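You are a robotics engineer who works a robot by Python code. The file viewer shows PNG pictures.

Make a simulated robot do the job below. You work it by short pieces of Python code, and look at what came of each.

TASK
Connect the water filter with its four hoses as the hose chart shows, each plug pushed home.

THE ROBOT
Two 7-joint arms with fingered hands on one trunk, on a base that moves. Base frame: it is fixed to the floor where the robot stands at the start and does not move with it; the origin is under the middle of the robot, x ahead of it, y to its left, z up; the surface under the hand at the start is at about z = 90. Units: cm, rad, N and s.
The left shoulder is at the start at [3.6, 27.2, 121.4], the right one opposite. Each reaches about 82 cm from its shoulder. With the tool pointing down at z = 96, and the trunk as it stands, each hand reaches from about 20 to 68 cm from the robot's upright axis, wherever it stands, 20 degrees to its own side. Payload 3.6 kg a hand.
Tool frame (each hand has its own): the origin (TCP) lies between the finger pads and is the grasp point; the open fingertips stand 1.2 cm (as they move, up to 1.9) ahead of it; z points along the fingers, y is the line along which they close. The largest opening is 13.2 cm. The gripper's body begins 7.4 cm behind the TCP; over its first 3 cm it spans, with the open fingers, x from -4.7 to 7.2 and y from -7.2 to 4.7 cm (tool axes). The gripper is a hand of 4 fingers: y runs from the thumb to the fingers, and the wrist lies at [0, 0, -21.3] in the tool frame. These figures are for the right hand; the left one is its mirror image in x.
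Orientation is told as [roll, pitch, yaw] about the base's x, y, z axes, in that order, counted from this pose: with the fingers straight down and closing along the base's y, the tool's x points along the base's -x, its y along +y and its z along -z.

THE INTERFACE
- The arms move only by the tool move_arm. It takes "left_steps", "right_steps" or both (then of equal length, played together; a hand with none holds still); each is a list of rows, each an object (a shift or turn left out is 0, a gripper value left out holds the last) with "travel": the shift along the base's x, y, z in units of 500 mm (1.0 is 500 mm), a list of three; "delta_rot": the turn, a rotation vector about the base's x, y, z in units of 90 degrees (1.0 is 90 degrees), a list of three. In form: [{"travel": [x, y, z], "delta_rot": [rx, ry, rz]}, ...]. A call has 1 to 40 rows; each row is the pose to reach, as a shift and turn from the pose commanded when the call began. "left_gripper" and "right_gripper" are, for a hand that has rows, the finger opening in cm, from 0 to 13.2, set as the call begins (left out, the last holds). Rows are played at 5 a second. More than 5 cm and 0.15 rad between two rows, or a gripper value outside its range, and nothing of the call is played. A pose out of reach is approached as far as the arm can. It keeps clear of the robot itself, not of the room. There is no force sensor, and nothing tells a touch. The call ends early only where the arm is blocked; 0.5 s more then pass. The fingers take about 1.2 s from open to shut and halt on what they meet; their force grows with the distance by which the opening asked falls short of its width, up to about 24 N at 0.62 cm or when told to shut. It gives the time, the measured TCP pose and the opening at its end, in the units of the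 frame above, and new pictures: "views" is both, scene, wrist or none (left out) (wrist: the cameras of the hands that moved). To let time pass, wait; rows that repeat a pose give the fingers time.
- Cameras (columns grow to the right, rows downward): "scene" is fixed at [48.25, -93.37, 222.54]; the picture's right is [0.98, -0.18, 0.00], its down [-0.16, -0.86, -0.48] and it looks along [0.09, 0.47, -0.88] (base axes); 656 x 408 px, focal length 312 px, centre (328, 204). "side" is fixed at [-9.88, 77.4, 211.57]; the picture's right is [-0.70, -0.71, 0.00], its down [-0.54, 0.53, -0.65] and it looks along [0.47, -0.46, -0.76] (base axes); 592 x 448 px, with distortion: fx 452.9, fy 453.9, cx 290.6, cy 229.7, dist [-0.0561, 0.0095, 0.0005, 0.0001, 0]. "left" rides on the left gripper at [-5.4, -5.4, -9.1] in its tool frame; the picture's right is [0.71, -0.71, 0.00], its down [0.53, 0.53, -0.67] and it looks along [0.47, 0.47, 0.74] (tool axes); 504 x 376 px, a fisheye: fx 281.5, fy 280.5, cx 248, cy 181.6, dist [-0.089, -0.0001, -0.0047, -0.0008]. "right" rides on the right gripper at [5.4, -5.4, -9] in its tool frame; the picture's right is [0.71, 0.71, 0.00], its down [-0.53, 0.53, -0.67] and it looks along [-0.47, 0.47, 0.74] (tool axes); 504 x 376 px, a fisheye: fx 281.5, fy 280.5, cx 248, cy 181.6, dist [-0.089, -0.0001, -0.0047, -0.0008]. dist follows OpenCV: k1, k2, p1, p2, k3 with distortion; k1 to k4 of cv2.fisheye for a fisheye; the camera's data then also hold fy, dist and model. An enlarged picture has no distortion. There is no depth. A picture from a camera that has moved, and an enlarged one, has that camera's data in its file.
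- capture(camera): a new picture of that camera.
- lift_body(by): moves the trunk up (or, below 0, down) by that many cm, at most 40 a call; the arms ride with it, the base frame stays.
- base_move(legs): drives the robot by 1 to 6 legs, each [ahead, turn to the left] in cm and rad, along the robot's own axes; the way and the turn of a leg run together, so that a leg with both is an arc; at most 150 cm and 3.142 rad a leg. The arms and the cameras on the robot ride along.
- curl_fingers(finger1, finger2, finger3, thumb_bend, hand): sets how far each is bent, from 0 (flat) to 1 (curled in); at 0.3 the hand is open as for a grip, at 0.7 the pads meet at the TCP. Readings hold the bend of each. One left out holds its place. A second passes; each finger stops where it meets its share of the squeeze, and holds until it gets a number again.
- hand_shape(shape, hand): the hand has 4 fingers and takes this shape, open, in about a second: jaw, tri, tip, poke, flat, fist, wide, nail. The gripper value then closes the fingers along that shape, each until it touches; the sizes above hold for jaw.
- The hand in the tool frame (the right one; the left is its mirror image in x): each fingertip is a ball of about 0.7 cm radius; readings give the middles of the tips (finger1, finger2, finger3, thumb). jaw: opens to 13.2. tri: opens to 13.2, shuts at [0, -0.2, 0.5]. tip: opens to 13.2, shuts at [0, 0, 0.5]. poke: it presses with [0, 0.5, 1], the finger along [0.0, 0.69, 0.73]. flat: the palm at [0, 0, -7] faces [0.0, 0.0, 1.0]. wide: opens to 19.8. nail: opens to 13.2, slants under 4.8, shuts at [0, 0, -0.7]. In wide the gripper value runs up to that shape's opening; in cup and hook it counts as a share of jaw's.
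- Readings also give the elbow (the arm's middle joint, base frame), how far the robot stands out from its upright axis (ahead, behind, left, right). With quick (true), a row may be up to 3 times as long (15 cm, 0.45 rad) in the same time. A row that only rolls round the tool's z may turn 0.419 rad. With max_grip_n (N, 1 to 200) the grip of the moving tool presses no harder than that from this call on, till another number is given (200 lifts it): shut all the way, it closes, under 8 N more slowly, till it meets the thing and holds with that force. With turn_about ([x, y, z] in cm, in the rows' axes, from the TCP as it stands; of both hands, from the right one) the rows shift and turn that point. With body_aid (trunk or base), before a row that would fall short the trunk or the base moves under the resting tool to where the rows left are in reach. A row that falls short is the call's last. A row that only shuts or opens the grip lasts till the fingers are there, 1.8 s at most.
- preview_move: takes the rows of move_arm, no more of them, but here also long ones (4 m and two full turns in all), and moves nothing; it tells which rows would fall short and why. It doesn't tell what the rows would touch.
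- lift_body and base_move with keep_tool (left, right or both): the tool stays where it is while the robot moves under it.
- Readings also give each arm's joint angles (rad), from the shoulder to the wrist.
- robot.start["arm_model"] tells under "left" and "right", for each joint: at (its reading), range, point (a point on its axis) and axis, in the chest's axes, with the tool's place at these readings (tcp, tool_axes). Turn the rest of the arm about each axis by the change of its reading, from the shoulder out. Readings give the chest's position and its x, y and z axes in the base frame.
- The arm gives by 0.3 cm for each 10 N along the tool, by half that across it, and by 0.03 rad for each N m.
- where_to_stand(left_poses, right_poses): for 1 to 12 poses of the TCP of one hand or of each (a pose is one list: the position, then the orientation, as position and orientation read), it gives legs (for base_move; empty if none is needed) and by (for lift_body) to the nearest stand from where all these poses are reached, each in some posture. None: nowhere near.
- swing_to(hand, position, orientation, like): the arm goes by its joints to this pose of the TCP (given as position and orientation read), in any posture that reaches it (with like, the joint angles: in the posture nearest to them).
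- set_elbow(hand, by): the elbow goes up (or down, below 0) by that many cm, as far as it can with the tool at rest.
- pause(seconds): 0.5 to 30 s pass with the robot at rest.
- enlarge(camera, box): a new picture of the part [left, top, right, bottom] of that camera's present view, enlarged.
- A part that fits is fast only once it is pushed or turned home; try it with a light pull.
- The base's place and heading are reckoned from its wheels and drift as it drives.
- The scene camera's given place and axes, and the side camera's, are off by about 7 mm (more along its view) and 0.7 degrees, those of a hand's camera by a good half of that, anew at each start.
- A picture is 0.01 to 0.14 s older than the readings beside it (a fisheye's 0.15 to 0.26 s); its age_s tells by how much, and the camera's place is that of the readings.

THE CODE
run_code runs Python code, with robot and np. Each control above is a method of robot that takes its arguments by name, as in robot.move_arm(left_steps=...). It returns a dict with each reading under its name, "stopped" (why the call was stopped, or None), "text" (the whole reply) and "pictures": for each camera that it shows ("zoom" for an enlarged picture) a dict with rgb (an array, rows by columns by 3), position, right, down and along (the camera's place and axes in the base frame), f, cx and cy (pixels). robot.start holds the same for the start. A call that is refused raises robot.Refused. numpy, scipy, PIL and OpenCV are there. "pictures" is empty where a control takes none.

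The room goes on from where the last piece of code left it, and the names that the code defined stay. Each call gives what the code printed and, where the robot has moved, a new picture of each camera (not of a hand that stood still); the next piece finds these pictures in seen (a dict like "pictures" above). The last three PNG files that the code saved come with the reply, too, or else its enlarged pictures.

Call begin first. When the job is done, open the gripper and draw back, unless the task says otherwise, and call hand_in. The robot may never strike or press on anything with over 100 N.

Request:
begin()

```text
The code runs in /workdir/runs/start0.
clock: 0.0
left_position: [35.44, -2.31, 138.65]
left_orientation: [-0.001, 0.0, 0.0]
left_opening: 13.2
left_shape: jaw
left_bend: [0.3, 0.3, 0.3, 0.3]
left_fingertips: [[-7.33, -0.01, 0.47], [-0.01, 7.33, 0.47], [7.28, 0.07, 0.54], [0.02, -7.32, 0.46]]
left_joint angles: [2.555, 0.365, -1.578, 0.737, -0.644, 2.012, -0.515]
left_elbow: [21.46, 18.69, 145.49]
right_position: [30.21, -37.76, 134.85]
right_orientation: [-0.001, 0.001, -0.001]
right_opening: 13.2
right_shape: jaw
right_bend: [0.3, 0.3, 0.3, 0.3]
right_fingertips: [[7.23, -0.02, 0.56], [-0.01, 7.22, 0.49], [-7.2, -0.01, 0.52], [-0.02, -7.35, 0.52]]
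right_joint angles: [0.059, 2.56, 0.403, 1.478, -0.545, 1.901, 1.885]
right_elbow: [4.52, -44.39, 144.64]
trunk travel left (down, up): [-45.5, 22.1]
robot x, y, heading: [-0.5, 0.27, 0.001]
stands out: [43.4, 25.0, 34.2, 51.8]
chest position: [0.55, -0.05, 117.79]
chest axes: [[0.9998, 0.0001, -0.0202], [-0.0001, 1.0, 0.0], [0.0202, 0.0, 0.9998]]
at 0 s; pictures: scene, right, left, side
```

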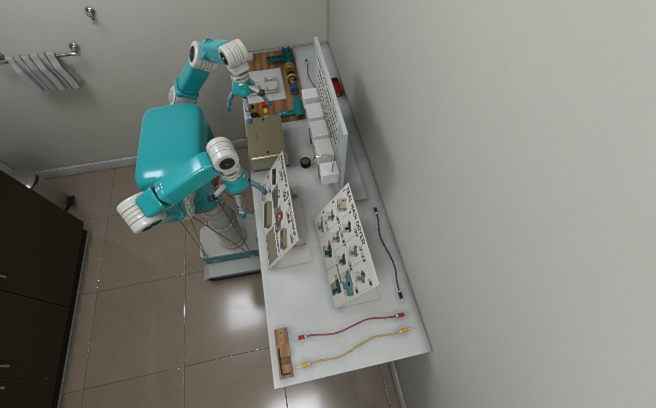

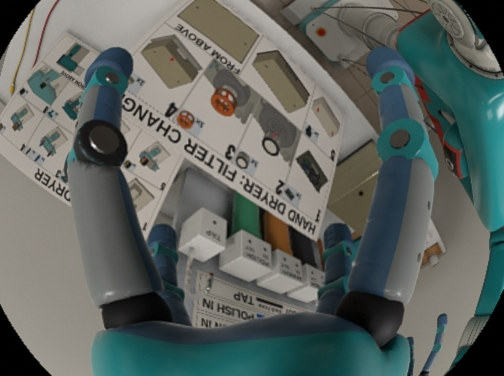

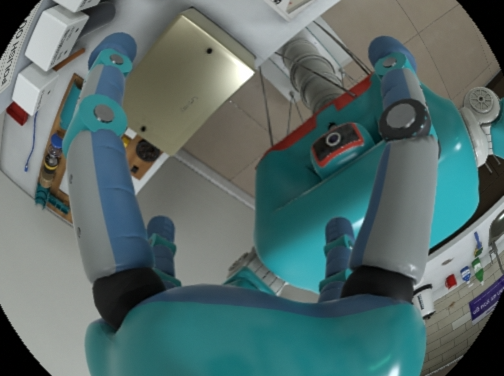

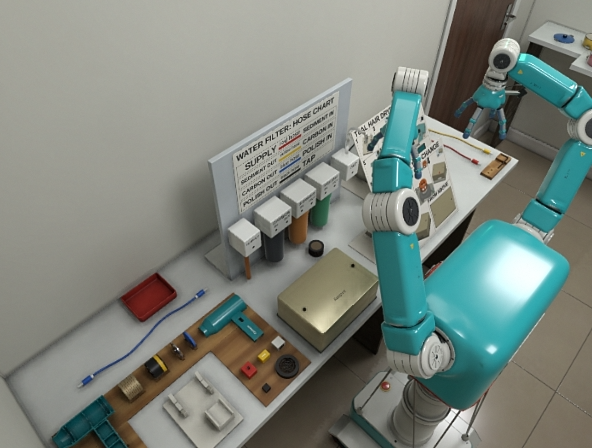

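```python
from PIL import Image
def save(p,name,scale=1):
    im=Image.fromarray(np.array(p['rgb']).astype(np.uint8))
    if scale!=1: im=im.resize((int(im.width*scale),int(im.height*scale)),Image.LANCZOS)
    im.save(name)
r=robot.enlarge(camera='side',box=[200,70,380,220]); save(r['pictures']['zoom'],'a.png'); print(r['text'])
r=robot.enlarge(camera='side',box=[210,150,380,290]); save(r['pictures']['zoom'],'b.png')
r=robot.enlarge(camera='scene',box=[260,190,440,390]); save(r['pictures']['zoom'],'c.png')
print(robot.start.keys())
print(robot.start['arm_model'])
```

```text
2.98 times; it has an f, cx and cy of its own
dict_keys(['stopped', 'text', 'clock', 'left_position', 'left_orientation', 'left_opening', 'left_shape', 'left_bend', 'left_fingertips', 'left_joint angles', 'left_elbow', 'right_position', 'right_orientation', 'right_opening', 'right_shape', 'right_bend', 'right_fingertips', 'right_joint angles', 'right_elbow', 'trunk travel left (down, up)', 'robot x, y, heading', 'stands out', 'chest position', 'chest axes', 'pictures', 'arm_model'])
{'left': {'at': [2.55586, 0.36565, -1.5783, 0.7374, -0.64438, 2.01167, -0.51522], 'range': [[-1.15192, 2.96706], [-0.40143, 2.56563], [-2.56563, 2.56563], [0.03491, 2.51327], [-2.86234, 2.86234], [-2.00713, 2.00713], [-3.00197, 3.00197]], 'point': [[1.93, 21.46, 0.15], [3.04, 27.18, 3.67], [8.2, 25.46, 11.29], [20.36, 18.64, 28.35], [25.37, 13.13, 34.5], [33.92, -2.28, 43.06], [34.04, -2.28, 37.56]], 'axis': [[0.0002, -0.9554, -0.2955], [-0.8336, -0.1633, 0.5276], [-0.5511, 0.183, -0.8141], [0.8333, 0.1706, -0.5258], [-0.4367, 0.7864, -0.4368], [0.8698, 0.493, 0.0181], [-0.0213, 0.0009, 0.9998]], 'slides': [False, False, False, False, False, False, False], 'tcp': [34.38, -2.3, 21.77], 'tool_axes': [[-0.9998, -0.0004, -0.0213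], [-0.0004, 1.0, -0.0009], [0.0213, -0.0009, -0.9998]]}, 'right': {'at': [0.05917, 2.56075, 0.40247, 1.47794, -0.54454, 1.90066, 1.88496], 'range': [[-1.15192, 2.96706], [-0.40143, 2.56563], [-2.56563, 2.56563], [0.03491, 2.51327], [-2.86234, 2.86234], [-2.00713, 2.00713], [-3.00197, 3.00197]], 'point': [[1.93, -21.45, 0.15], [2.05, -28.25, 0.15], [1.69, -33.39, 7.97], [3.48, -44.38, 26.98], [11.36, -43.39, 32.5], [28.85, -37.69, 39.22], [28.97, -37.68, 33.72]], 'axis': [[-0.0002, -0.9553, 0.2956], [-0.9982, -0.0175, -0.057], [-0.0381, -0.549, 0.835], [-0.4332, 0.762, 0.4813], [0.8931, 0.291, 0.3431], [-0.3077, 0.9515, -0.0062], [0.0212, 0.0004, -0.9998]], 'slides': [False, False, False, False, False, False, False], 'tcp': [29.3, -37.68, 17.93], 'tool_axes': [[-0.9998, 0.0014, -0.0212], [0.0014, 1.0, 0.0004], [0.0212, 0.0004, -0.9998]]}}
at 0 s; pictures: a.png, b.png, c.png
```

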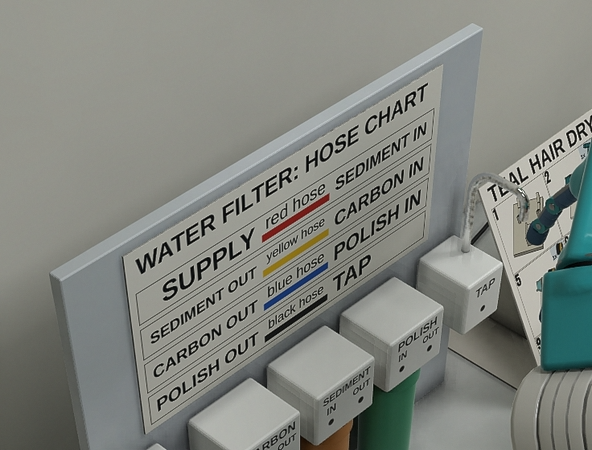

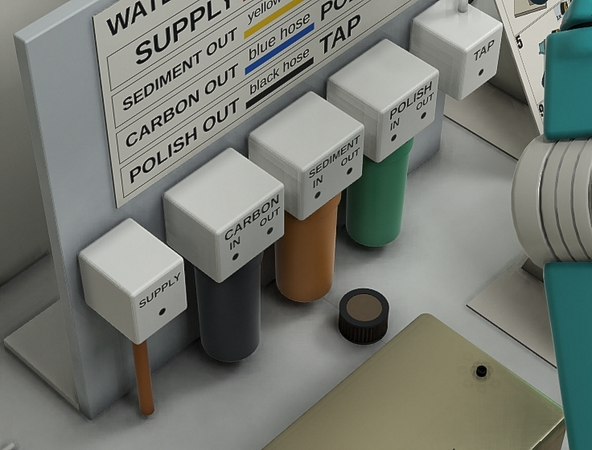

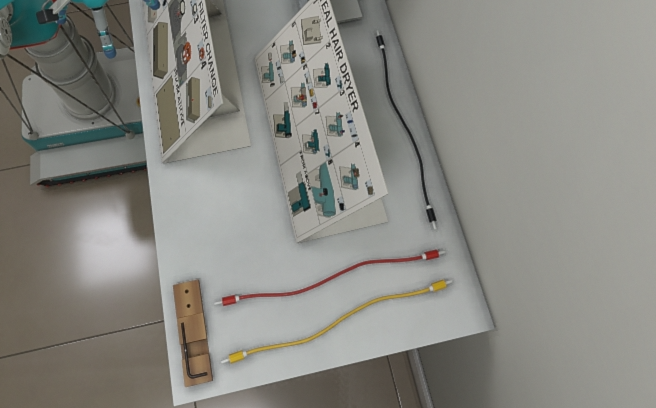

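```python
import cv2
from scipy.spatial.transform import Rotation as Rot
np.set_printoptions(precision=2,suppress=True,linewidth=150)
for k,p in robot.start['pictures'].items():
    print(k,{a:b for a,b in p.items() if a!='rgb'})
def axes(p): return np.array([p['right'],p['down'],p['along']],float)
def ray(p,u,v):
    fx=p['f']; fy=p.get('fy',fx) or fx
    K=np.array([[fx,0,p['cx']],[0,fy,p['cy']],[0,0,1.]])
    pt=np.array([[[u,v]]],float)
    d=p.get('dist')
    if d is None or len(d)==0: x,y=(u-p['cx'])/fx,(v-p['cy'])/fy
    elif len(d)==4: x,y=cv2.fisheye.undistortPoints(pt,K,np.array(d,float))[0,0]
    else: x,y=cv2.undistortPoints(pt,K,np.array(d,float))[0,0]
    r=np.array([x,y,1.])@axes(p)
    return np.array(p['position'],float), r/np.linalg.norm(r)
def onplane(p,u,v,val,ax=2):
    o,r=ray(p,u,v); return o+r*(val-o[ax])/r[ax]
def proj(p,X):
    X=np.atleast_2d(np.array(X,float)); c=(X-np.array(p['position']))@axes(p).T
    fx=p['f']; fy=p.get('fy',fx) or fx
    K=np.array([[fx,0,p['cx']],[0,fy,p['cy']],[0,0,1.]])
    d=p.get('dist')
    if d is None or len(d)==0: return np.c_[c[:,0]/c[:,2]*fx+p['cx'],c[:,1]/c[:,2]*fy+p['cy']]
    if len(d)==4: return cv2.fisheye.projectPoints(c.reshape(-1,1,3),np.zeros(3),np.zeros(3),K,np.array(d,float))[0].reshape(-1,2)
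    return cv2.projectPoints(c,np.zeros(3),np.zeros(3),K,np.array(d,float))[0].reshape(-1,2)
def tri(rays):
    A=np.zeros((3,3));b=np.zeros(3)
    for o,r in rays:
        M=np.eye(3)-np.outer(r,r);A+=M;b+=M@o
    X=np.linalg.solve(A,b)
    return X,[float(np.linalg.norm(np.cross(X-o,r))) for o,r in rays]
Z={}
def zoom(cam,box,name):
    r=robot.enlarge(camera=cam,box=box); Z[name]=r['pictures']['zoom']; save(Z[name],name+'.png'); return Z[name]
zoom('scene',[230,30,380,210],'a')
zoom('side',[0,230,330,448],'b')
zoom('side',[330,60,560,260],'c')
print({a:b for a,b in Z['a'].items() if a!='rgb'})
```

```text
scene {'position': array([ 48.25, -93.37, 222.54]), 'right': array([ 0.98, -0.18,  0.  ]), 'down': array([-0.16, -0.86, -0.48]), 'along': array([ 0.09,  0.47, -0.88]), 'f': 311.8, 'cx': 328.0, 'cy': 204.0, 'age_s': 0.029}
right {'position': array([ 24.76, -43.06, 143.82]), 'right': array([-0.71,  0.71, -0.  ]), 'down': array([0.53, 0.53, 0.67]), 'along': array([ 0.47,  0.47, -0.74]), 'f': 281.5, 'cx': 248.0, 'cy': 181.6, 'fy': 280.5, 'dist': array([-0.09, -0.  , -0.  , -0.  ]), 'model': 'fisheye', 'age_s': 0.194}
left {'position': array([ 40.75,  -7.69, 147.72]), 'right': array([-0.71, -0.71,  0.  ]), 'down': array([-0.53,  0.53,  0.67]), 'along': array([-0.47,  0.47, -0.74]), 'f': 281.5, 'cx': 248.0, 'cy': 181.6, 'fy': 280.5, 'dist': array([-0.09, -0.  , -0.  , -0.  ]), 'model': 'fisheye', 'age_s': 0.227}
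side {'position': array([ -9.88,  77.4 , 211.57]), 'right': array([-0.7 , -0.71,  0.  ]), 'down': array([-0.54,  0.53, -0.65]), 'along': array([ 0.47, -0.46, -0.76]), 'f': 452.9, 'cx': 290.6, 'cy': 229.7, 'fy': 453.9, 'dist': array([-0.06,  0.01,  0.  ,  0.  ,  0.  ]), 'model': 'radial', 'age_s': 0.032}
{'position': array([ 48.25, -93.37, 222.54]), 'right': array([ 0.98, -0.18,  0.  ]), 'down': array([-0.16, -0.86, -0.48]), 'along': array([ 0.09,  0.47, -0.88]), 'f': 706.7, 'cx': 380.1, 'cy': 394.4, 'age_s': 0.029}
at 0 s; pictures: a.png, b.png, c.png
```

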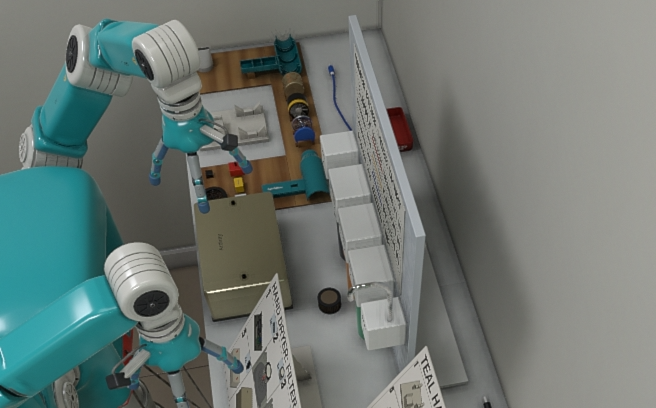

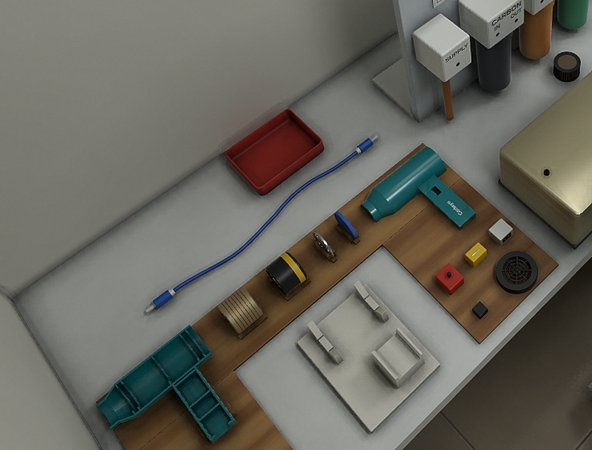

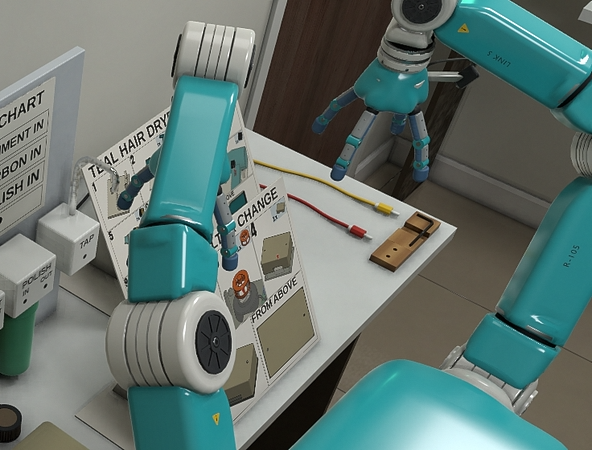

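```python
S=robot.start['pictures']
zs=zoom('scene',[260,190,440,390],'sc1')
print('corner',tri([ray(zs,174,405),ray(Z['c'],457,228)]))
print('red near',tri([ray(zs,229,300),ray(Z['c'],358,232)]))
print('yel near',tri([ray(zs,236,358),ray(Z['c'],383,208)]))
print('blue far',tri([ray(Z['a'],332,71),ray(Z['b'],163,299)]))
zp=zoom('side',[210,150,380,290],'ports')
print('tap top front-left corner',tri([ray(Z['a'],362,303),ray(zp,464,53)]))
print('tap top front-right corner',tri([ray(Z['a'],364,328),ray(zp,503,24)]))
print('supply top front-left corner',tri([ray(Z['a'],320,134),ray(zp,133,287)]))
print('knob top',tri([ray(Z['a'],329,296),ray(zp,364,306)]))
print('panel top corner L',tri([ray(Z['a'],349,16),ray(S['side'],217,163)]))
print('box top',tri([ray(Z['a'],244,276),ray(zp,482,371)]))
for n,(u,v) in dict(r1=(229,300),r2=(432,255),y1=(236,358),y2=(438,286),k1=(381,41),k2=(431,215),c1=(174,405),c2=(495,329),c3=(143,130)).items(): print(n,onplane(zs,u,v,90.5))
for n,(u,v) in dict(b1=(163,299),b2=(366,145)).items(): print(n,onplane(Z['b'],u,v,90.5))
```

```text
corner (array([ 27.08, -94.43,  87.29]), [0.7432353386073295, 0.7432353386073222])
red near (array([ 39.45, -78.76,  88.3 ]), [0.815919029055906, 0.8159190290559218])
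yel near (array([ 39.58, -88.87,  88.08]), [0.5575615380974301, 0.5575615380974411])
blue far (array([65.97, 83.02, 90.39]), [0.5486786886820129, 0.5486786886820404])
tap top front-left corner (array([ 58.25, -14.87, 113.25]), [0.9110572665136691, 0.9110572665136447])
tap top front-right corner (array([ 57.82, -20.74, 113.71]), [0.700443217302345, 0.7004432173023637])
supply top front-left corner (array([ 56.96,  30.19, 114.84]), [0.5596791556221223, 0.559679155622118])
knob top (array([53.43,  3.62, 92.34]), [0.7366562700604474, 0.7366562700604464])
panel top corner L (array([ 63.97,  31.2 , 139.62]), [1.3454726972915496, 1.345472697291575])
box top (array([ 35.81,   6.38, 100.29]), [0.6058323618885549, 0.6058323618885451])
r1 [ 40.36 -78.75  90.5 ]
r2 [ 81.05 -77.76  90.5 ]
y1 [ 40.26 -88.78  90.5 ]
y2 [ 80.54 -83.49  90.5 ]
k1 [ 83.13 -29.54  90.5 ]
k2 [ 83.11 -70.22  90.5 ]
c1 [ 28.28 -94.19  90.5 ]
c2 [ 88.87 -92.67  90.5 ]
c3 [ 26.67 -41.51  90.5 ]
b1 [65.29 82.84 90.5 ]
b2 [65.81 42.61 90.5 ]
at 0 s; pictures: sc1.png, ports.png
```

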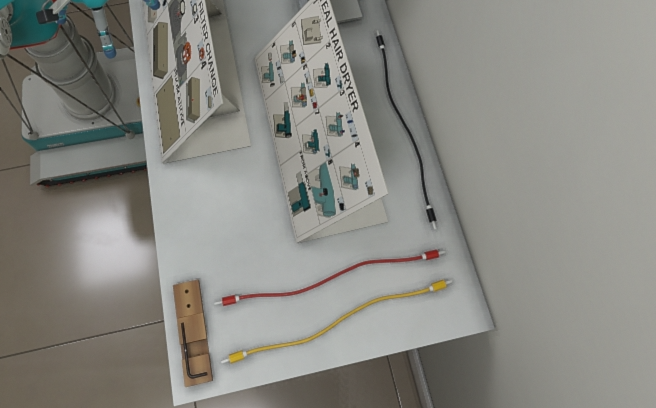

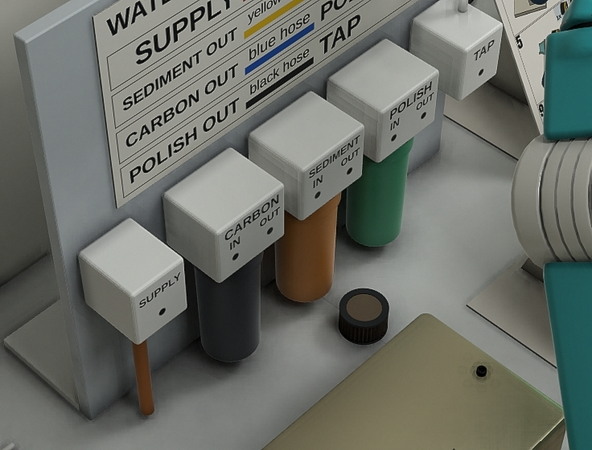

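```python
def st(r,h):
    print(h,'pos',np.array(r[h+'_position']),'ori',np.round(r[h+'_orientation'],3).tolist(),'open',r[h+'_opening'],'bend',r[h+'_bend'],'stopped',r['stopped'])
    print('   tips',r[h+'_fingertips'])
for sh in ['tri','tip','nail']:
    r=robot.hand_shape(shape=sh,hand='left'); print(sh); st(r,'left')
    for g in [4,1.5]:
        r=robot.move_arm(left_steps=[{}],left_gripper=g); st(r,'left')
    zoom('scene',[215,60,295,130],'h_'+sh)
print(r['text'])
```

```text
tri
left pos [ 35.42  -2.26 138.57] ori [-0.003, 0.0, 0.0] open 13.2 bend [0.3, 0.3, 0.3, 0.3] stopped None
   tips [[-7.33, -0.01, 0.47], [-0.01, 7.33, 0.47], [7.28, 0.07, 0.54], [0.02, -7.32, 0.46]]
left pos [ 35.33  -2.38 138.89] ori [-0.001, 0.0, 0.002] open 4.01 bend [0.58, 0.58, 0.58, 0.58] stopped None
   tips [[-2.61, 0.04, 0.51], [0.05, 2.6, 0.55], [2.6, -0.08, 0.53], [-0.08, -2.75, 0.54]]
left pos [ 35.32  -2.39 138.88] ori [-0.001, 0.0, 0.0] open 1.61 bend [0.7, 0.7, 0.7, 0.66] stopped None
   tips [[-0.9, -0.06, 0.23], [0.04, 0.95, 0.15], [0.91, 0.09, 0.21], [0.02, -0.93, 0.29]]
tip
left pos [ 35.33  -2.39 138.88] ori [-0.001, 0.0, 0.0] open 12.3 bend [0.11, 0.31, 0.11, 0.33] stopped None
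   tips [[-9.16, 0.06, -0.52], [0.04, 7.11, 0.59], [9.06, 0.09, -0.42], [0.08, -7.13, 0.59]]
left pos [ 35.33  -2.39 138.88] ori [-0.001, 0.0, 0.0] open 3.97 bend [0.06, 0.58, 0.06, 0.58] stopped None
   tips [[-9.5, 0.08, -0.8], [-0.01, 2.66, 0.5], [9.56, 0.06, -0.88], [-0.01, -2.75, 0.53]]
left pos [ 35.33  -2.39 138.88] ori [-0.001, 0.0, 0.0] open 1.47 bend [0.08, 0.68, 0.08, 0.66] stopped None
   tips [[-9.31, -0.05, -0.62], [0.03, 1.13, 0.39], [9.3, 0.04, -0.62], [-0.04, -1.3, 0.41]]
nail
left pos [ 35.33  -2.39 138.88] ori [-0.001, 0.0, 0.0] open 12.68 bend [0.09, 0.31, 0.09, 0.32] stopped None
   tips [[-9.17, -0.01, -0.62], [-0.03, 7.1, 0.56], [9.22, -0.03, -0.62], [0.05, -7.18, 0.56]]
left pos [ 35.33  -2.39 138.88] ori [-0.001, 0.0, 0.0] open 3.87 bend [0.11, 0.63, 0.11, 0.51] stopped None
   tips [[-9.03, -0.05, -0.33], [0.04, 2.55, -0.74], [8.98, -0.06, -0.36], [-0.07, -2.55, -0.7]]
left pos [ 35.33  -2.39 138.88] ori [-0.001, 0.0, 0.0] open 1.53 bend [0.07, 0.74, 0.07, 0.59] stopped None
   tips [[-9.41, 0.0, -0.81], [-0.03, 1.12, -0.91], [9.43, 0.02, -0.8], [0.04, -1.32, -0.82]]
clock: 15.0
left_position: [35.33, -2.39, 138.88]
left_orientation: [-0.001, 0.0, 0.0]
left_opening: 1.53
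left_shape: nail
left_bend: [0.07, 0.74, 0.07, 0.59]
left_fingertips: [[-9.41, 0.0, -0.81], [-0.03, 1.12, -0.91], [9.43, 0.02, -0.8], [0.04, -1.32, -0.82]]
left_joint angles: [2.557, 0.363, -1.578, 0.726, -0.644, 2.019, -0.518]
left_elbow: [21.48, 18.62, 145.65]
right_position: [30.16, -37.6, 134.72]
right_orientation: [-0.001, 0.001, -0.001]
right_opening: 13.2
right_shape: jaw
right_bend: [0.3, 0.3, 0.3, 0.3]
right_fingertips: [[7.23, -0.02, 0.56], [-0.01, 7.22, 0.49], [-7.2, -0.01, 0.52], [-0.02, -7.35, 0.52]]
right_joint angles: [0.059, 2.56, 0.401, 1.482, -0.545, 1.899, 1.887]
right_elbow: [4.41, -44.64, 144.91]
left joints allow a turn about the tool's z of: [2.443, -3.84]
trunk travel left (down, up): [-45.5, 22.1]
robot x, y, heading: [-0.5, 0.27, 0.001]
stands out: [45.7, 25.0, 34.2, 51.8]
chest position: [0.55, -0.05, 117.79]
chest axes: [[0.9998, 0.0001, -0.0203], [-0.0001, 1.0, 0.0001], [0.0203, -0.0001, 0.9998]]
at 15 s; pictures: scene, left, side, h_tri.png, h_tip.png, h_nail.png
```

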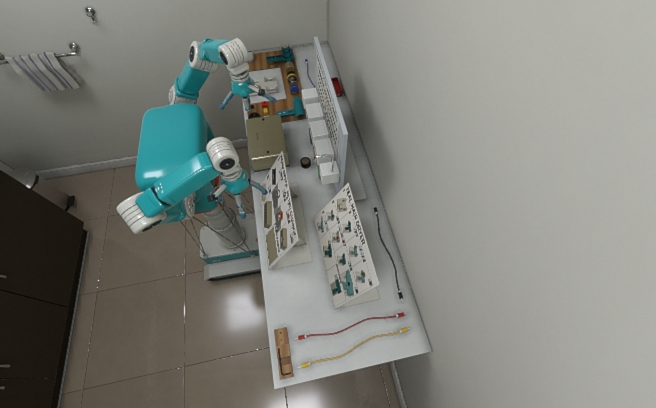

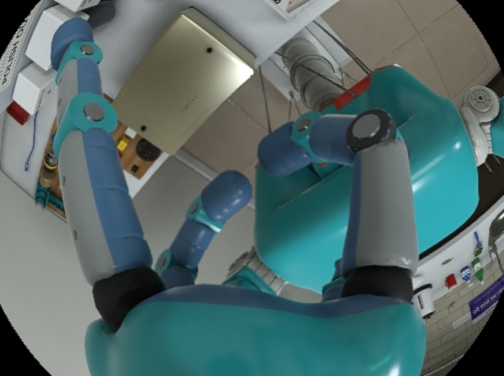

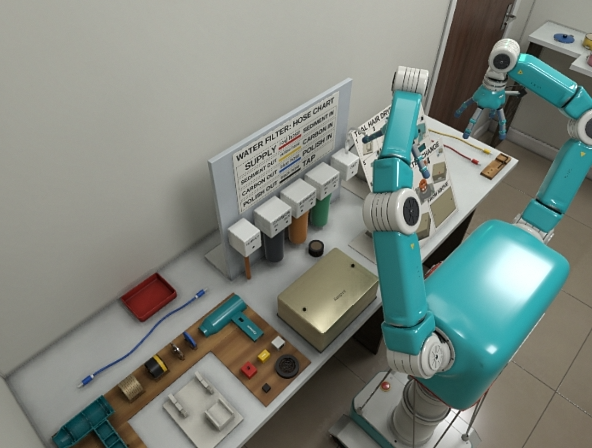

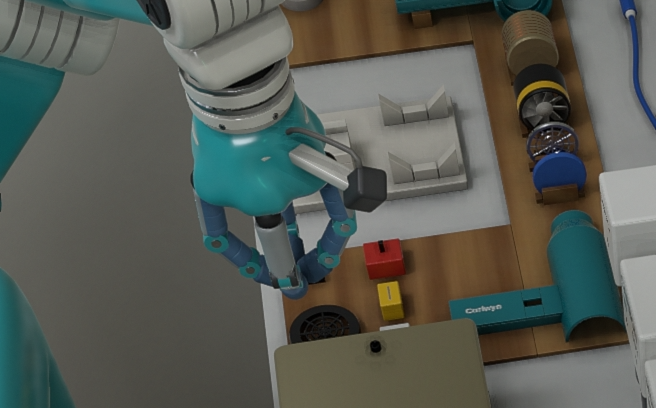

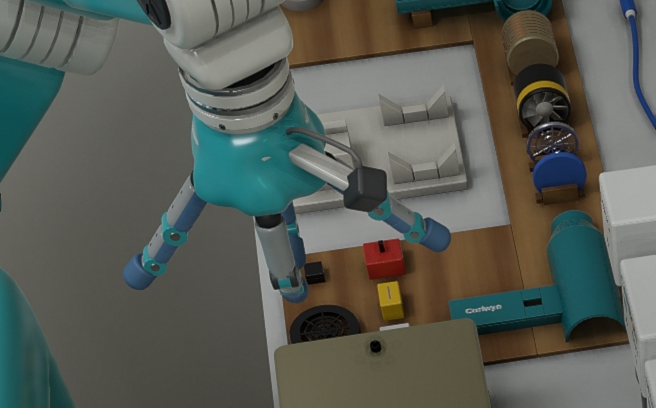

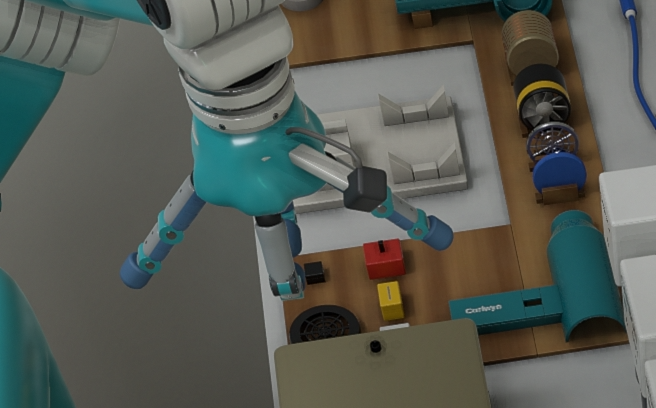

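```python
r=robot.hand_shape(shape='tip',hand='left')
for b in [0,0.2,0.45,0.6,0.8,1.0]:
    r=robot.curl_fingers(finger1=b,finger3=b,hand='left') if b<0.65 else robot.curl_fingers(finger1=b,finger3=0.3,hand='left')
    st(r,'left')
    if b in (0,1.0): zoom('scene',[215,60,295,130],'h_%d'%int(b*10))
r=robot.curl_fingers(finger3=1.0,hand='left'); st(r,'left');zoom('scene',[215,60,295,130],'h_11')
```

```text
left pos [ 35.33  -2.39 138.88] ori [-0.001, 0.0, 0.0] open 10.85 bend [0.0, 0.3, 0.0, 0.3] stopped None
   tips [[-9.76, 0.04, -1.26], [0.04, 7.22, 0.56], [9.8, 0.04, -1.2], [0.05, -7.33, 0.55]]
left pos [ 35.33  -2.39 138.88] ori [-0.001, 0.0, 0.0] open 9.63 bend [0.19, 0.3, 0.19, 0.23] stopped None
   tips [[-8.39, 0.03, -0.06], [0.04, 7.22, 0.56], [8.43, -0.02, 0.0], [0.05, -7.33, 0.55]]
left pos [ 35.33  -2.39 138.88] ori [-0.001, 0.0, 0.0] open 8.03 bend [0.37, 0.3, 0.37, 0.31] stopped None
   tips [[-6.17, 0.0, 0.76], [0.04, 7.22, 0.56], [6.11, 0.02, 0.73], [0.05, -7.33, 0.55]]
left pos [ 35.33  -2.39 138.88] ori [-0.001, 0.0, 0.0] open 6.2 bend [0.59, 0.3, 0.59, 0.32] stopped None
   tips [[-2.68, 0.05, 0.61], [0.04, 7.22, 0.56], [2.58, 0.03, 0.46], [0.05, -7.33, 0.55]]
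left pos [ 35.33  -2.39 138.88] ori [-0.001, 0.0, 0.0] open 5.91 bend [0.79, 0.3, 0.36, 0.32] stopped None
   tips [[0.56, 0.0, -0.63], [0.04, 7.22, 0.56], [6.35, -0.04, 0.72], [0.05, -7.33, 0.55]]
left pos [ 35.33  -2.39 138.88] ori [-0.001, 0.0, 0.0] open 6.78 bend [0.95, 0.3, 0.3, 0.32] stopped None
   tips [[1.82, 0.06, -3.09], [0.04, 7.22, 0.56], [7.21, -0.01, 0.51], [0.05, -7.33, 0.55]]
left pos [ 35.33  -2.39 138.88] ori [-0.001, 0.0, 0.0] open 7.16 bend [1.0, 0.3, 0.57, 0.32] stopped None
   tips [[1.71, 0.05, -3.87], [0.04, 7.22, 0.56], [2.53, 0.03, 0.82], [0.05, -7.33, 0.55]]
at 24 s; pictures: scene, left, side, h_0.png, h_10.png, h_11.png
```

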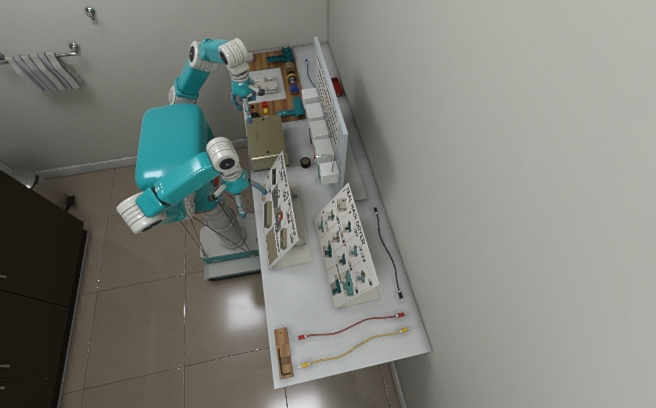

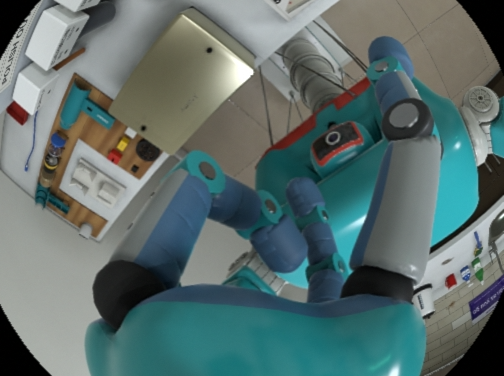

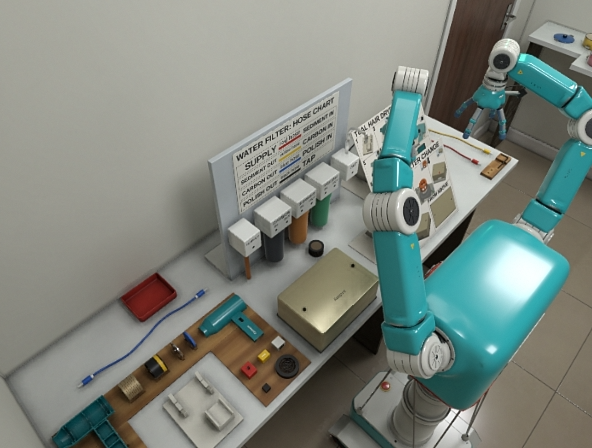

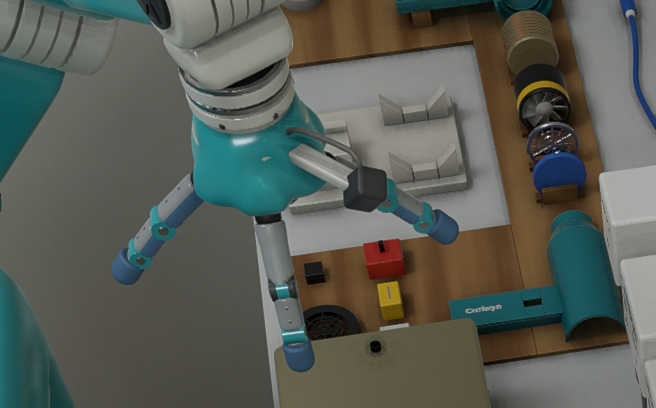

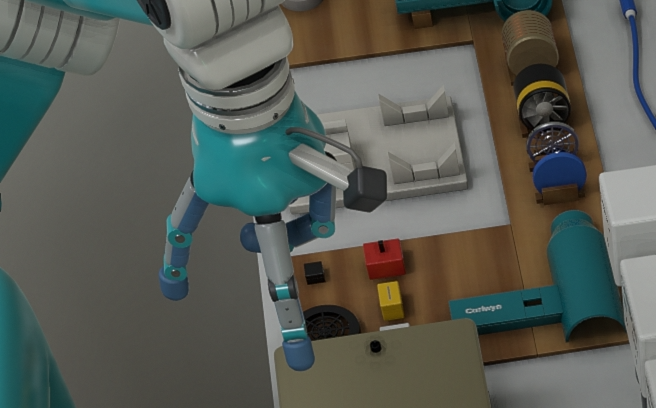

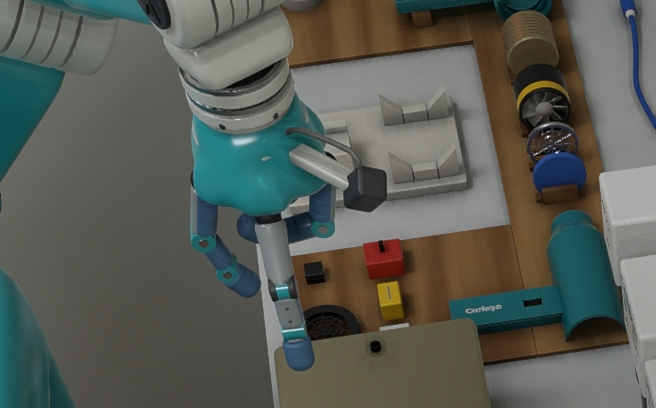

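```python
R0=np.diag([-1.,1,-1])
def RfromO(o): return Rot.from_euler('xyz',o).as_matrix()@R0
def OfromR(R): return Rot.from_matrix(R@R0.T).as_euler('xyz')
def Rypr(yaw=0,tilt=0,spin=0):
    # spin about tool z first, then tilt forward (toward +x), then yaw about the vertical; degrees
    return Rot.from_euler('z',yaw,degrees=True).as_matrix()@Rot.from_euler('y',-tilt,degrees=True).as_matrix()@Rot.from_euler('z',spin,degrees=True).as_matrix()@R0
LAST={'r':r}
def upd(r):
    LAST['r']=r; return r
def pose(h):
    r=LAST['r']; return np.array(r[h+'_position'],float),RfromO(r[h+'_orientation'])
def mkrows(h,p1,R1,n=None,step=3.0,rstep=0.12):
    p0,Rc=pose(h)
    if p1 is None: p1=p0
    if R1 is None: R1=Rc
    d=np.array(p1,float)-p0; w=Rot.from_matrix(R1@Rc.T).as_rotvec()
    need=max(1,int(np.ceil(max(np.linalg.norm(d)/step,np.linalg.norm(w)/rstep))))
    if n is None: return need
    return [{'travel':(d*k/n/50).tolist(),'delta_rot':(w*k/n/(np.pi/2)).tolist()} for k in range(1,n+1)]
def brief(r,hs=('left','right')):
    for h in hs:
        print(h,np.array(r[h+'_position']),np.round(np.degrees(r[h+'_orientation']),1).tolist(),'open',r[h+'_opening'],'q',np.round(r[h+'_joint angles'],2).tolist(),'elb',np.round(r[h+'_elbow']).tolist())
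    if r['stopped']: print('STOPPED',r['stopped'])
def go(L=None,R=None,step=3.0,rstep=0.12,quiet=False,**kw):
    T={h:t for h,t in (('left',L),('right',R)) if t is not None}
    n=max(mkrows(h,t[0],t[1],None,step,rstep) for h,t in T.items())
    n=min(n,40)
    a={h+'_steps':mkrows(h,t[0],t[1],n) for h,t in T.items()}
    r=upd(robot.move_arm(**a,**kw))
    if not quiet or r['stopped']: brief(r,T.keys())
    return r
def prev(L=None,R=None):
    T={h:t for h,t in (('left',L),('right',R)) if t is not None}
    a={h+'_steps':mkrows(h,t[0],t[1],1) for h,t in T.items()}
    r=robot.preview_move(**a); print(r['text']); return r
def rel(h,d,w=(0,0,0),n=None,step=1.0,quiet=False,**kw):
    d=np.array(d,float); w=np.array(w,float)
    if n is None: n=max(1,int(np.ceil(max(np.linalg.norm(d)/step,np.linalg.norm(w)/0.1))))
    rows=[{'travel':(d*k/n/50).tolist(),'delta_rot':(w*k/n/(np.pi/2)).tolist()} for k in range(1,n+1)]
    r=upd(robot.move_arm(**{h+'_steps':rows},**kw))
    if not quiet or r['stopped']: brief(r,[h])
    return r
upd(robot.hand_shape(shape='jaw',hand='left'))
upd(robot.hand_shape(shape='tip',hand='left'))
prev(L=([42,10,122],Rypr(0,60)))
prev(L=([42,10,122],Rypr(0,75)))
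prev(L=([53,10,110],Rypr(0,45)))
prev(L=([53,10,110],Rypr(0,45,180)))
prev(R=([53,0,110],Rypr(0,45)))
prev(R=([53,0,110],Rypr(0,45,179)))
print(robot.where_to_stand(left_poses=[[83,-30,91,0,0,0]])['text'])
```

```text
every row is in reach
left fingertips at the last pose, as now bent (base frame): [[46.0, 10.1, 130.3], [42.4, 17.3, 121.6], [36.7, 10.1, 114.2], [42.4, 2.8, 121.7]]
every row is in reach
left fingertips at the last pose, as now bent (base frame): [[43.7, 10.1, 131.1], [42.4, 17.3, 121.8], [38.9, 10.1, 113.1], [42.5, 2.8, 121.8]]
every row is in reach
left fingertips at the last pose, as now bent (base frame): [[59.0, 10.1, 117.0], [53.3, 17.3, 109.5], [45.9, 10.1, 103.8], [53.3, 2.8, 109.5]]
every row is in reach
left fingertips at the last pose, as now bent (base frame): [[45.9, 10.1, 103.8], [53.3, 2.9, 109.5], [59.1, 10.1, 117.0], [53.3, 17.4, 109.5]]
right hand would fall short: row 1 (row 1: joint 2 at its end (1 is at the shoulder); short by 27.5 cm and 0.419 rad; another posture of the arm reaches the last pose; with body_aid the robot looks for a place from which the rows are in reach)
right fingertips at the last pose, as now bent (base frame): [[48.3, -0.1, 104.9], [53.3, 7.1, 110.0], [58.4, -0.1, 115.1], [53.3, -7.4, 110.0]]
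right hand would fall short: row 1 (row 1: joint 2, 6 at its end (1 is at the shoulder); short by 38.0 cm and 2.356 rad; another posture of the arm reaches the last pose; with body_aid the robot looks for a place from which the rows are in reach)
right fingertips at the last pose, as now bent (base frame): [[58.4, -0.2, 115.0], [53.2, -7.3, 109.9], [48.2, 0.0, 104.9], [53.4, 7.2, 110.0]]
legs: [[0.0, -1.25], [47.43, 0.0], [0.0, 0.202]]
by: 10.0
at 26 s; pictures: scene, left, side
```

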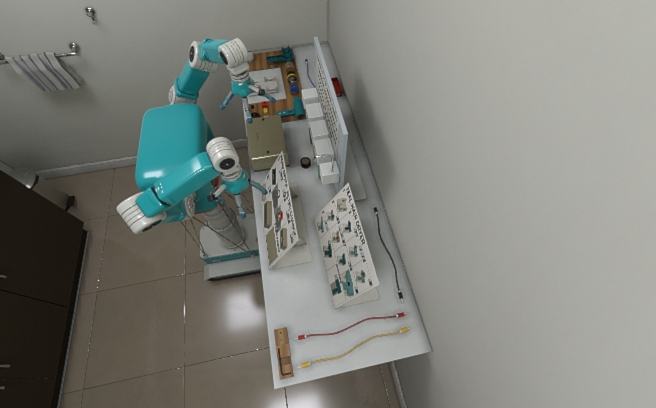

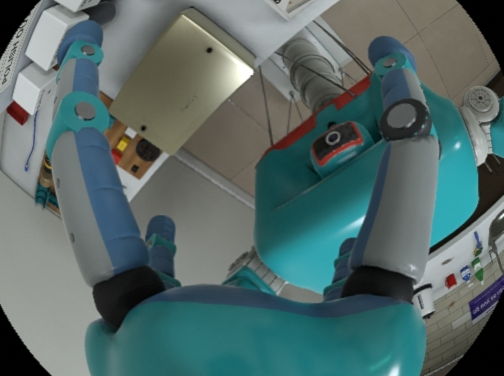

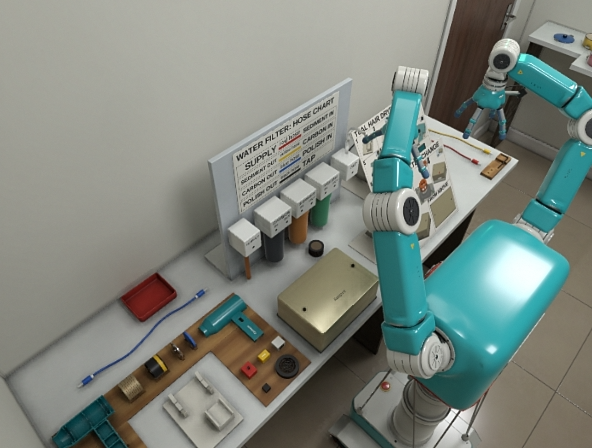

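```python
V={}
def cap(cam,name):
    V[name]=robot.capture(camera=cam)['pictures'][cam]; return V[name]
r=go(L=([42,15,124],Rypr(0,75)))
upd(robot.pause(seconds=0.5))
save(cap('left','p1'),'p1.png',2)
r=go(L=([44,2,120],Rypr(0,75)))
upd(robot.pause(seconds=0.5))
save(cap('left','p2'),'p2.png',2)
```

```text
left [ 41.76  14.46 124.46] [-0.3, -72.0, 0.6] open 13.08 q [2.96, 0.81, -2.35, 2.51, -2.19, 1.02, 0.85] elb [11.0, 32.0, 152.0]
left [ 43.96   1.86 120.03] [-0.6, -74.9, 0.2] open 13.08 q [2.61, 0.45, -1.98, 2.2, -2.13, 1.34, 0.89] elb [21.0, 21.0, 147.0]
at 31 s; pictures: scene, left, side, p1.png, p2.png
```

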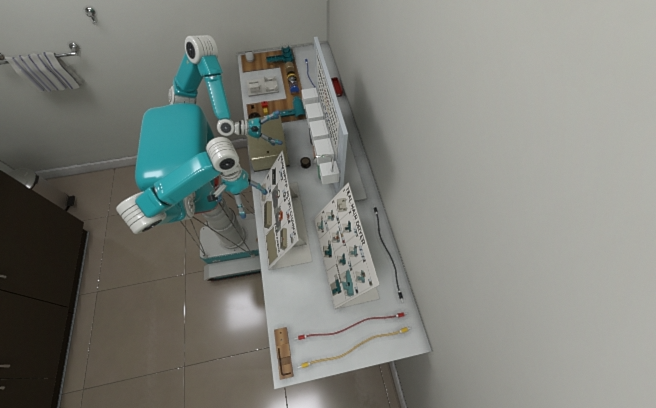

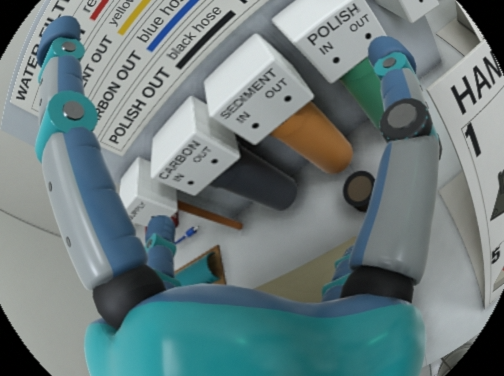

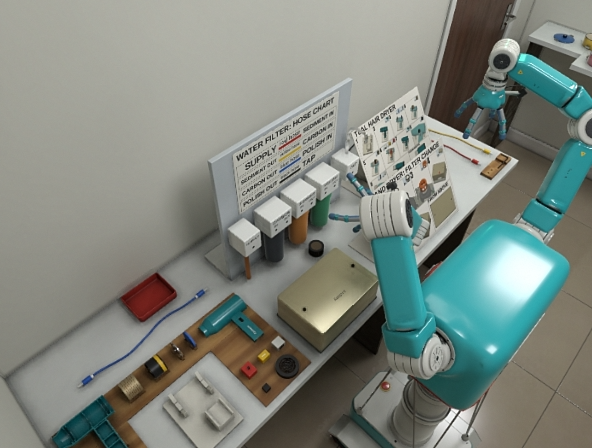

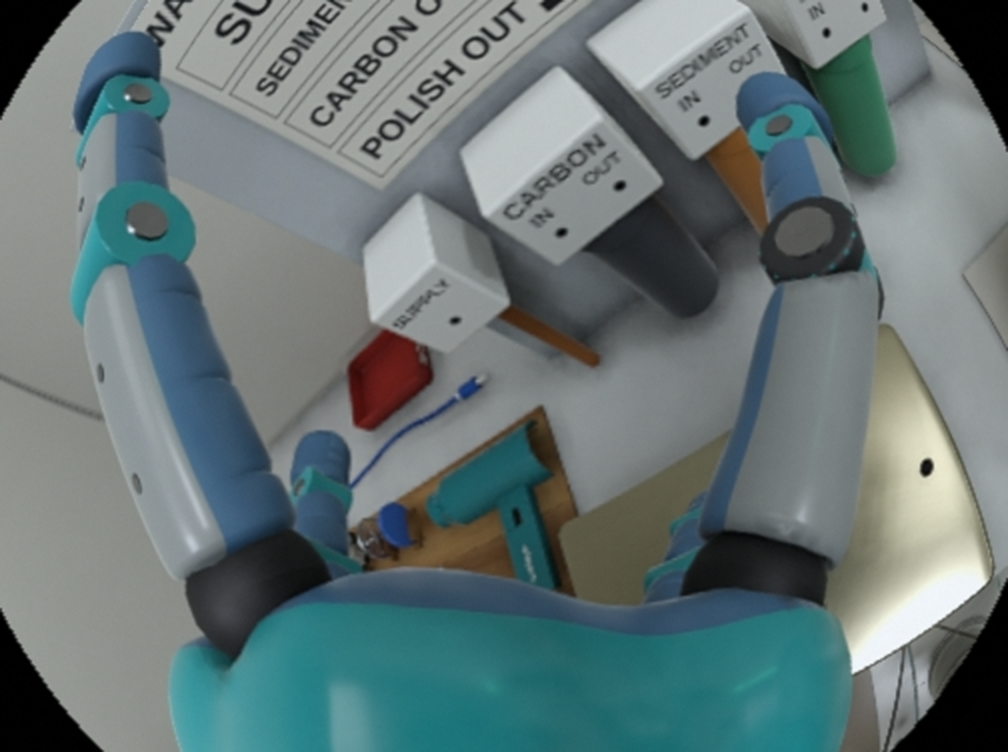

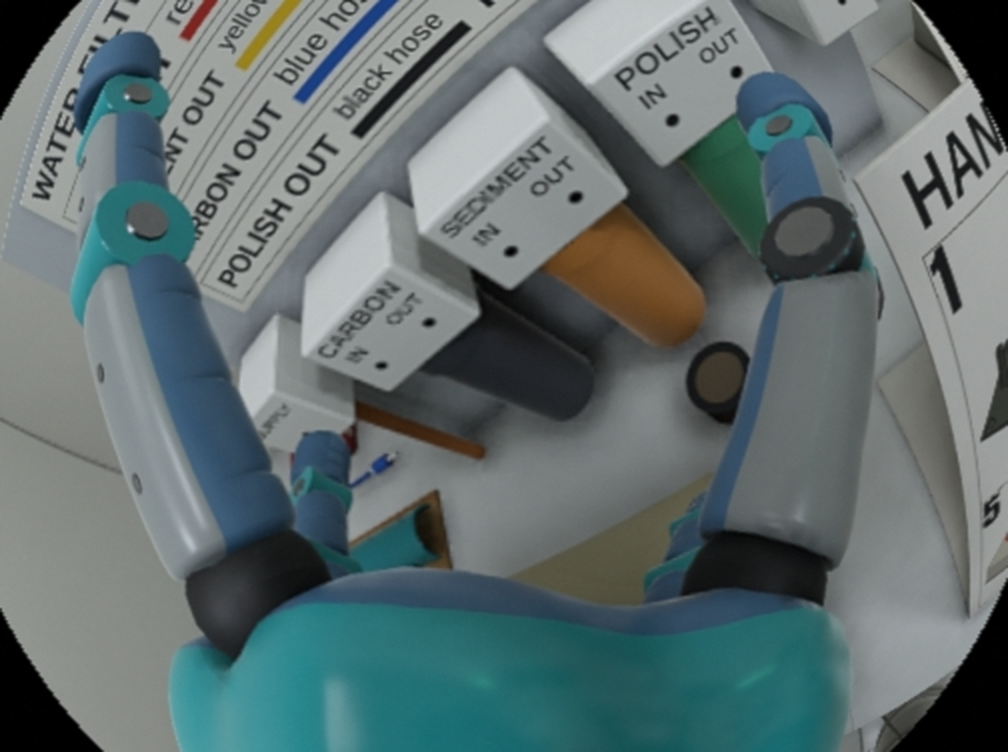

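```python
p1,p2=V['p1'],V['p2']
obs={'CI':((561,232),(381,365)),'CO':((620,185),(429,322)),'SI':((704,121),(511,251)),'PI':((826,33),(672,120)),'PO':((864,7),(737,72))}
for k,(a,b) in obs.items():
    print(k,tri([ray(p1,a[0]/2,a[1]/2),ray(p2,b[0]/2,b[1]/2)]))
print('SU',onplane(p1,455/2,320/2,56.5,0))
z=zoom('left',[200,50,330,150],'z1'); print({a:b for a,b in z.items() if a!='rgb'},z['rgb'].shape)
print({a:b for a,b in p2.items() if a!='rgb'})
r=robot.capture(camera='left'); print(r.keys()); print(r['text'])
```

```text
CI (array([ 58.58,  17.85, 109.91]), [0.12383510097716431, 0.12383510097719537])
CO (array([ 58.61,  13.16, 109.93]), [0.11833465010102624, 0.11833465010102756])
SI (array([ 58.73,   6.55, 109.88]), [0.13086550427670418, 0.1308655042767007])
PI (array([ 58.91,  -4.64, 109.86]), [0.13881331757239748, 0.13881331757240006])
PO (array([ 59.04,  -9.29, 109.8 ]), [0.10480113360167631, 0.10480113360168034])
SU [ 56.5   25.85 111.59]
{'position': array([ 36.7 ,  -3.49, 127.61]), 'right': array([-0.19, -0.71, -0.68]), 'down': array([-0.78,  0.53, -0.34]), 'along': array([ 0.6 ,  0.47, -0.65]), 'f': 952.7, 'cx': 182.4, 'cy': 564.5, 'age_s': 0.216} (504, 504, 3)
{'position': array([ 36.7 ,  -3.49, 127.61]), 'right': array([-0.19, -0.71, -0.68]), 'down': array([-0.78,  0.53, -0.34]), 'along': array([ 0.6 ,  0.47, -0.65]), 'f': 281.5, 'cx': 248.0, 'cy': 181.6, 'fy': 280.5, 'dist': array([-0.09, -0.  , -0.  , -0.  ]), 'model': 'fisheye', 'age_s': 0.216}
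dict_keys(['stopped', 'text', 'taken', 'pictures'])
taken
at 31 s; pictures: z1.png
```

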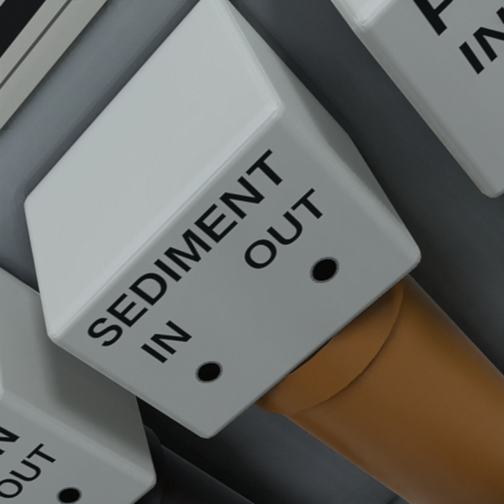

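```python
PORT={'SU':[58.9,28,109.9],'CI':[58.58,17.85,109.9],'CO':[58.61,13.16,109.9],'SI':[58.73,6.55,109.9],'SO':[58.8,1.9,109.9],'PI':[58.9,-4.64,109.9],'PO':[59.0,-9.29,109.8],'TA':[59.5,-17.5,109.8]}
PORT={k:np.array(v) for k,v in PORT.items()}
print(onplane(p1,455/2,320/2,59.0,0),onplane(p2,843/2,0,59.5,0))
def zat(cam,base,X,half=30):
    u,v=proj(base,X)[0]; H,W=base['rgb'].shape[:2]
    if not(0<u<W and 0<v<H): return None
    u=min(max(u,half),W-half); v=min(max(v,half),H-half)
    return robot.enlarge(camera=cam,box=[int(u-half),int(v-half),int(u+half),int(v+half)])['pictures']['zoom']
def find_hole(z,X,rad=0.33,maxd=2.0):
    g=cv2.cvtColor(np.array(z['rgb']).astype(np.uint8),cv2.COLOR_RGB2GRAY); g=cv2.GaussianBlur(g,(0,0),1.0)
    uv=proj(z,X)[0]; D=np.linalg.norm(X-z['position']); s=z['f']/((X-z['position'])@z['along'])
    cosi=abs((X-z['position'])[0])/D
    A=np.pi*(rad*s)**2*cosi
    th=0.33*np.percentile(g,70)
    n,lab,stt,cen=cv2.connectedComponentsWithStats((g<th).astype(np.uint8))
    best=None
    for i in range(1,n):
        a=stt[i,4]
        if not 0.45*A<a<2.2*A: continue
        ys,xs=np.nonzero(lab==i); C=np.cov(np.c_[xs,ys].T); fill=a/(4*np.pi*np.sqrt(np.linalg.det(C)))
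        if fill<0.96: continue
        ev=np.sqrt(np.linalg.eigvalsh(C))
        if ev[0]/ev[1]<0.6*cosi: continue
        d=np.linalg.norm(cen[i]-uv)/s
        if d<maxd and (best is None or d<best[0]): best=(d,cen[i],a/A,2*ev[1]*2/s)
    return best
OBS=[]
def survey(cam,names=None,tag='',half=30):
    base=cap(cam,'tmp'); out={}
    for k in (names or PORT):
        z=zat(cam,base,PORT[k],half)
        if z is None: continue
        b=find_hole(z,PORT[k])
        if b is None: continue
        o,d=ray(z,b[1][0]+0.5,b[1][1]+0.5)
        rec=dict(cam=cam,port=k,o=o,d=d,A=axes(z),tag=tag,dia=b[3],tool=pose(cam) if cam in('left','right') else None)
        OBS.append(rec); out[k]=rec
    print(cam,tag,{k:(np.round(v['o']+v['d']*(PORT[k][0]-v['o'][0])/v['d'][0],2)[1:].tolist(),round(v['dia'],2)) for k,v in out.items()})
    return out
survey('left',tag='a')
for i,(p,Rm) in enumerate([([44,-2,116],Rypr(-20,75)),([46,5,114],Rypr(0,70)),([46,12,116],Rypr(-10,60)),([46,22,114],Rypr(-15,70))]):
    go(L=(p,Rm)); upd(robot.pause(seconds=0.5)); survey('left',tag='b%d'%i)
save(V['tmp'],'p1.png',2)
```

```text
[ 59.    27.76 109.19] [ 59.5  -18.81 109.59]
left a {'CI': ([17.8, 109.95], np.float64(0.73)), 'CO': ([13.13, 109.98], np.float64(0.72)), 'SI': ([6.51, 109.97], np.float64(0.72)), 'SO': ([1.91, 109.97], np.float64(0.75)), 'PI': ([-4.68, 109.97], np.float64(0.84)), 'PO': ([-9.27, 109.95], np.float64(0.94))}
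left [ 43.96  -1.98 115.9 ] [0.8, -75.0, -20.6] open 13.08 q [2.48, 0.47, -2.04, 2.28, -2.56, 1.23, 0.95] elb [24.0, 22.0, 145.0]
left b0 {'SI': ([6.56, 109.92], np.float64(0.74)), 'SO': ([1.93, 109.91], np.float64(0.72)), 'PI': ([-4.7, 109.89], np.float64(0.76)), 'PO': ([-9.32, 109.87], np.float64(0.8)), 'TA': ([-18.74, 109.57], np.float64(0.67))}
left [ 46.21   5.13 114.35] [0.3, -70.0, -0.4] open 13.08 q [2.48, 0.47, -2.08, 2.24, -2.26, 1.3, 0.95] elb [24.0, 23.0, 145.0]
left b1 {'CI': ([17.95, 109.74], np.float64(0.76)), 'CO': ([13.23, 109.77], np.float64(0.73)), 'SI': ([6.54, 109.77], np.float64(0.73)), 'SO': ([1.88, 109.77], np.float64(0.8))}
left [ 45.96  11.76 115.81] [-0.2, -59.9, -9.8] open 13.08 q [2.53, 0.89, -2.2, 2.39, -2.36, 0.95, 0.65] elb [21.0, 35.0, 146.0]
left b2 {'SU': ([27.86, 109.21], np.float64(0.78)), 'CI': ([17.82, 109.61], np.float64(0.73)), 'CO': ([13.12, 109.66], np.float64(0.74)), 'SI': ([6.42, 109.65], np.float64(0.84))}
left [ 46.06  17.66 114.72] [-0.6, -65.9, -12.4] open 13.08 q [2.63, 0.95, -2.56, 2.51, -2.86, 0.91, 0.94] elb [19.0, 37.0, 147.0]
left b3 {'SU': ([27.55, 109.39], np.float64(0.77)), 'CI': ([17.71, 109.72], np.float64(0.75)), 'CO': ([13.02, 109.74], np.float64(0.82))}
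at 37 s; pictures: scene, left, side, p1.png
```

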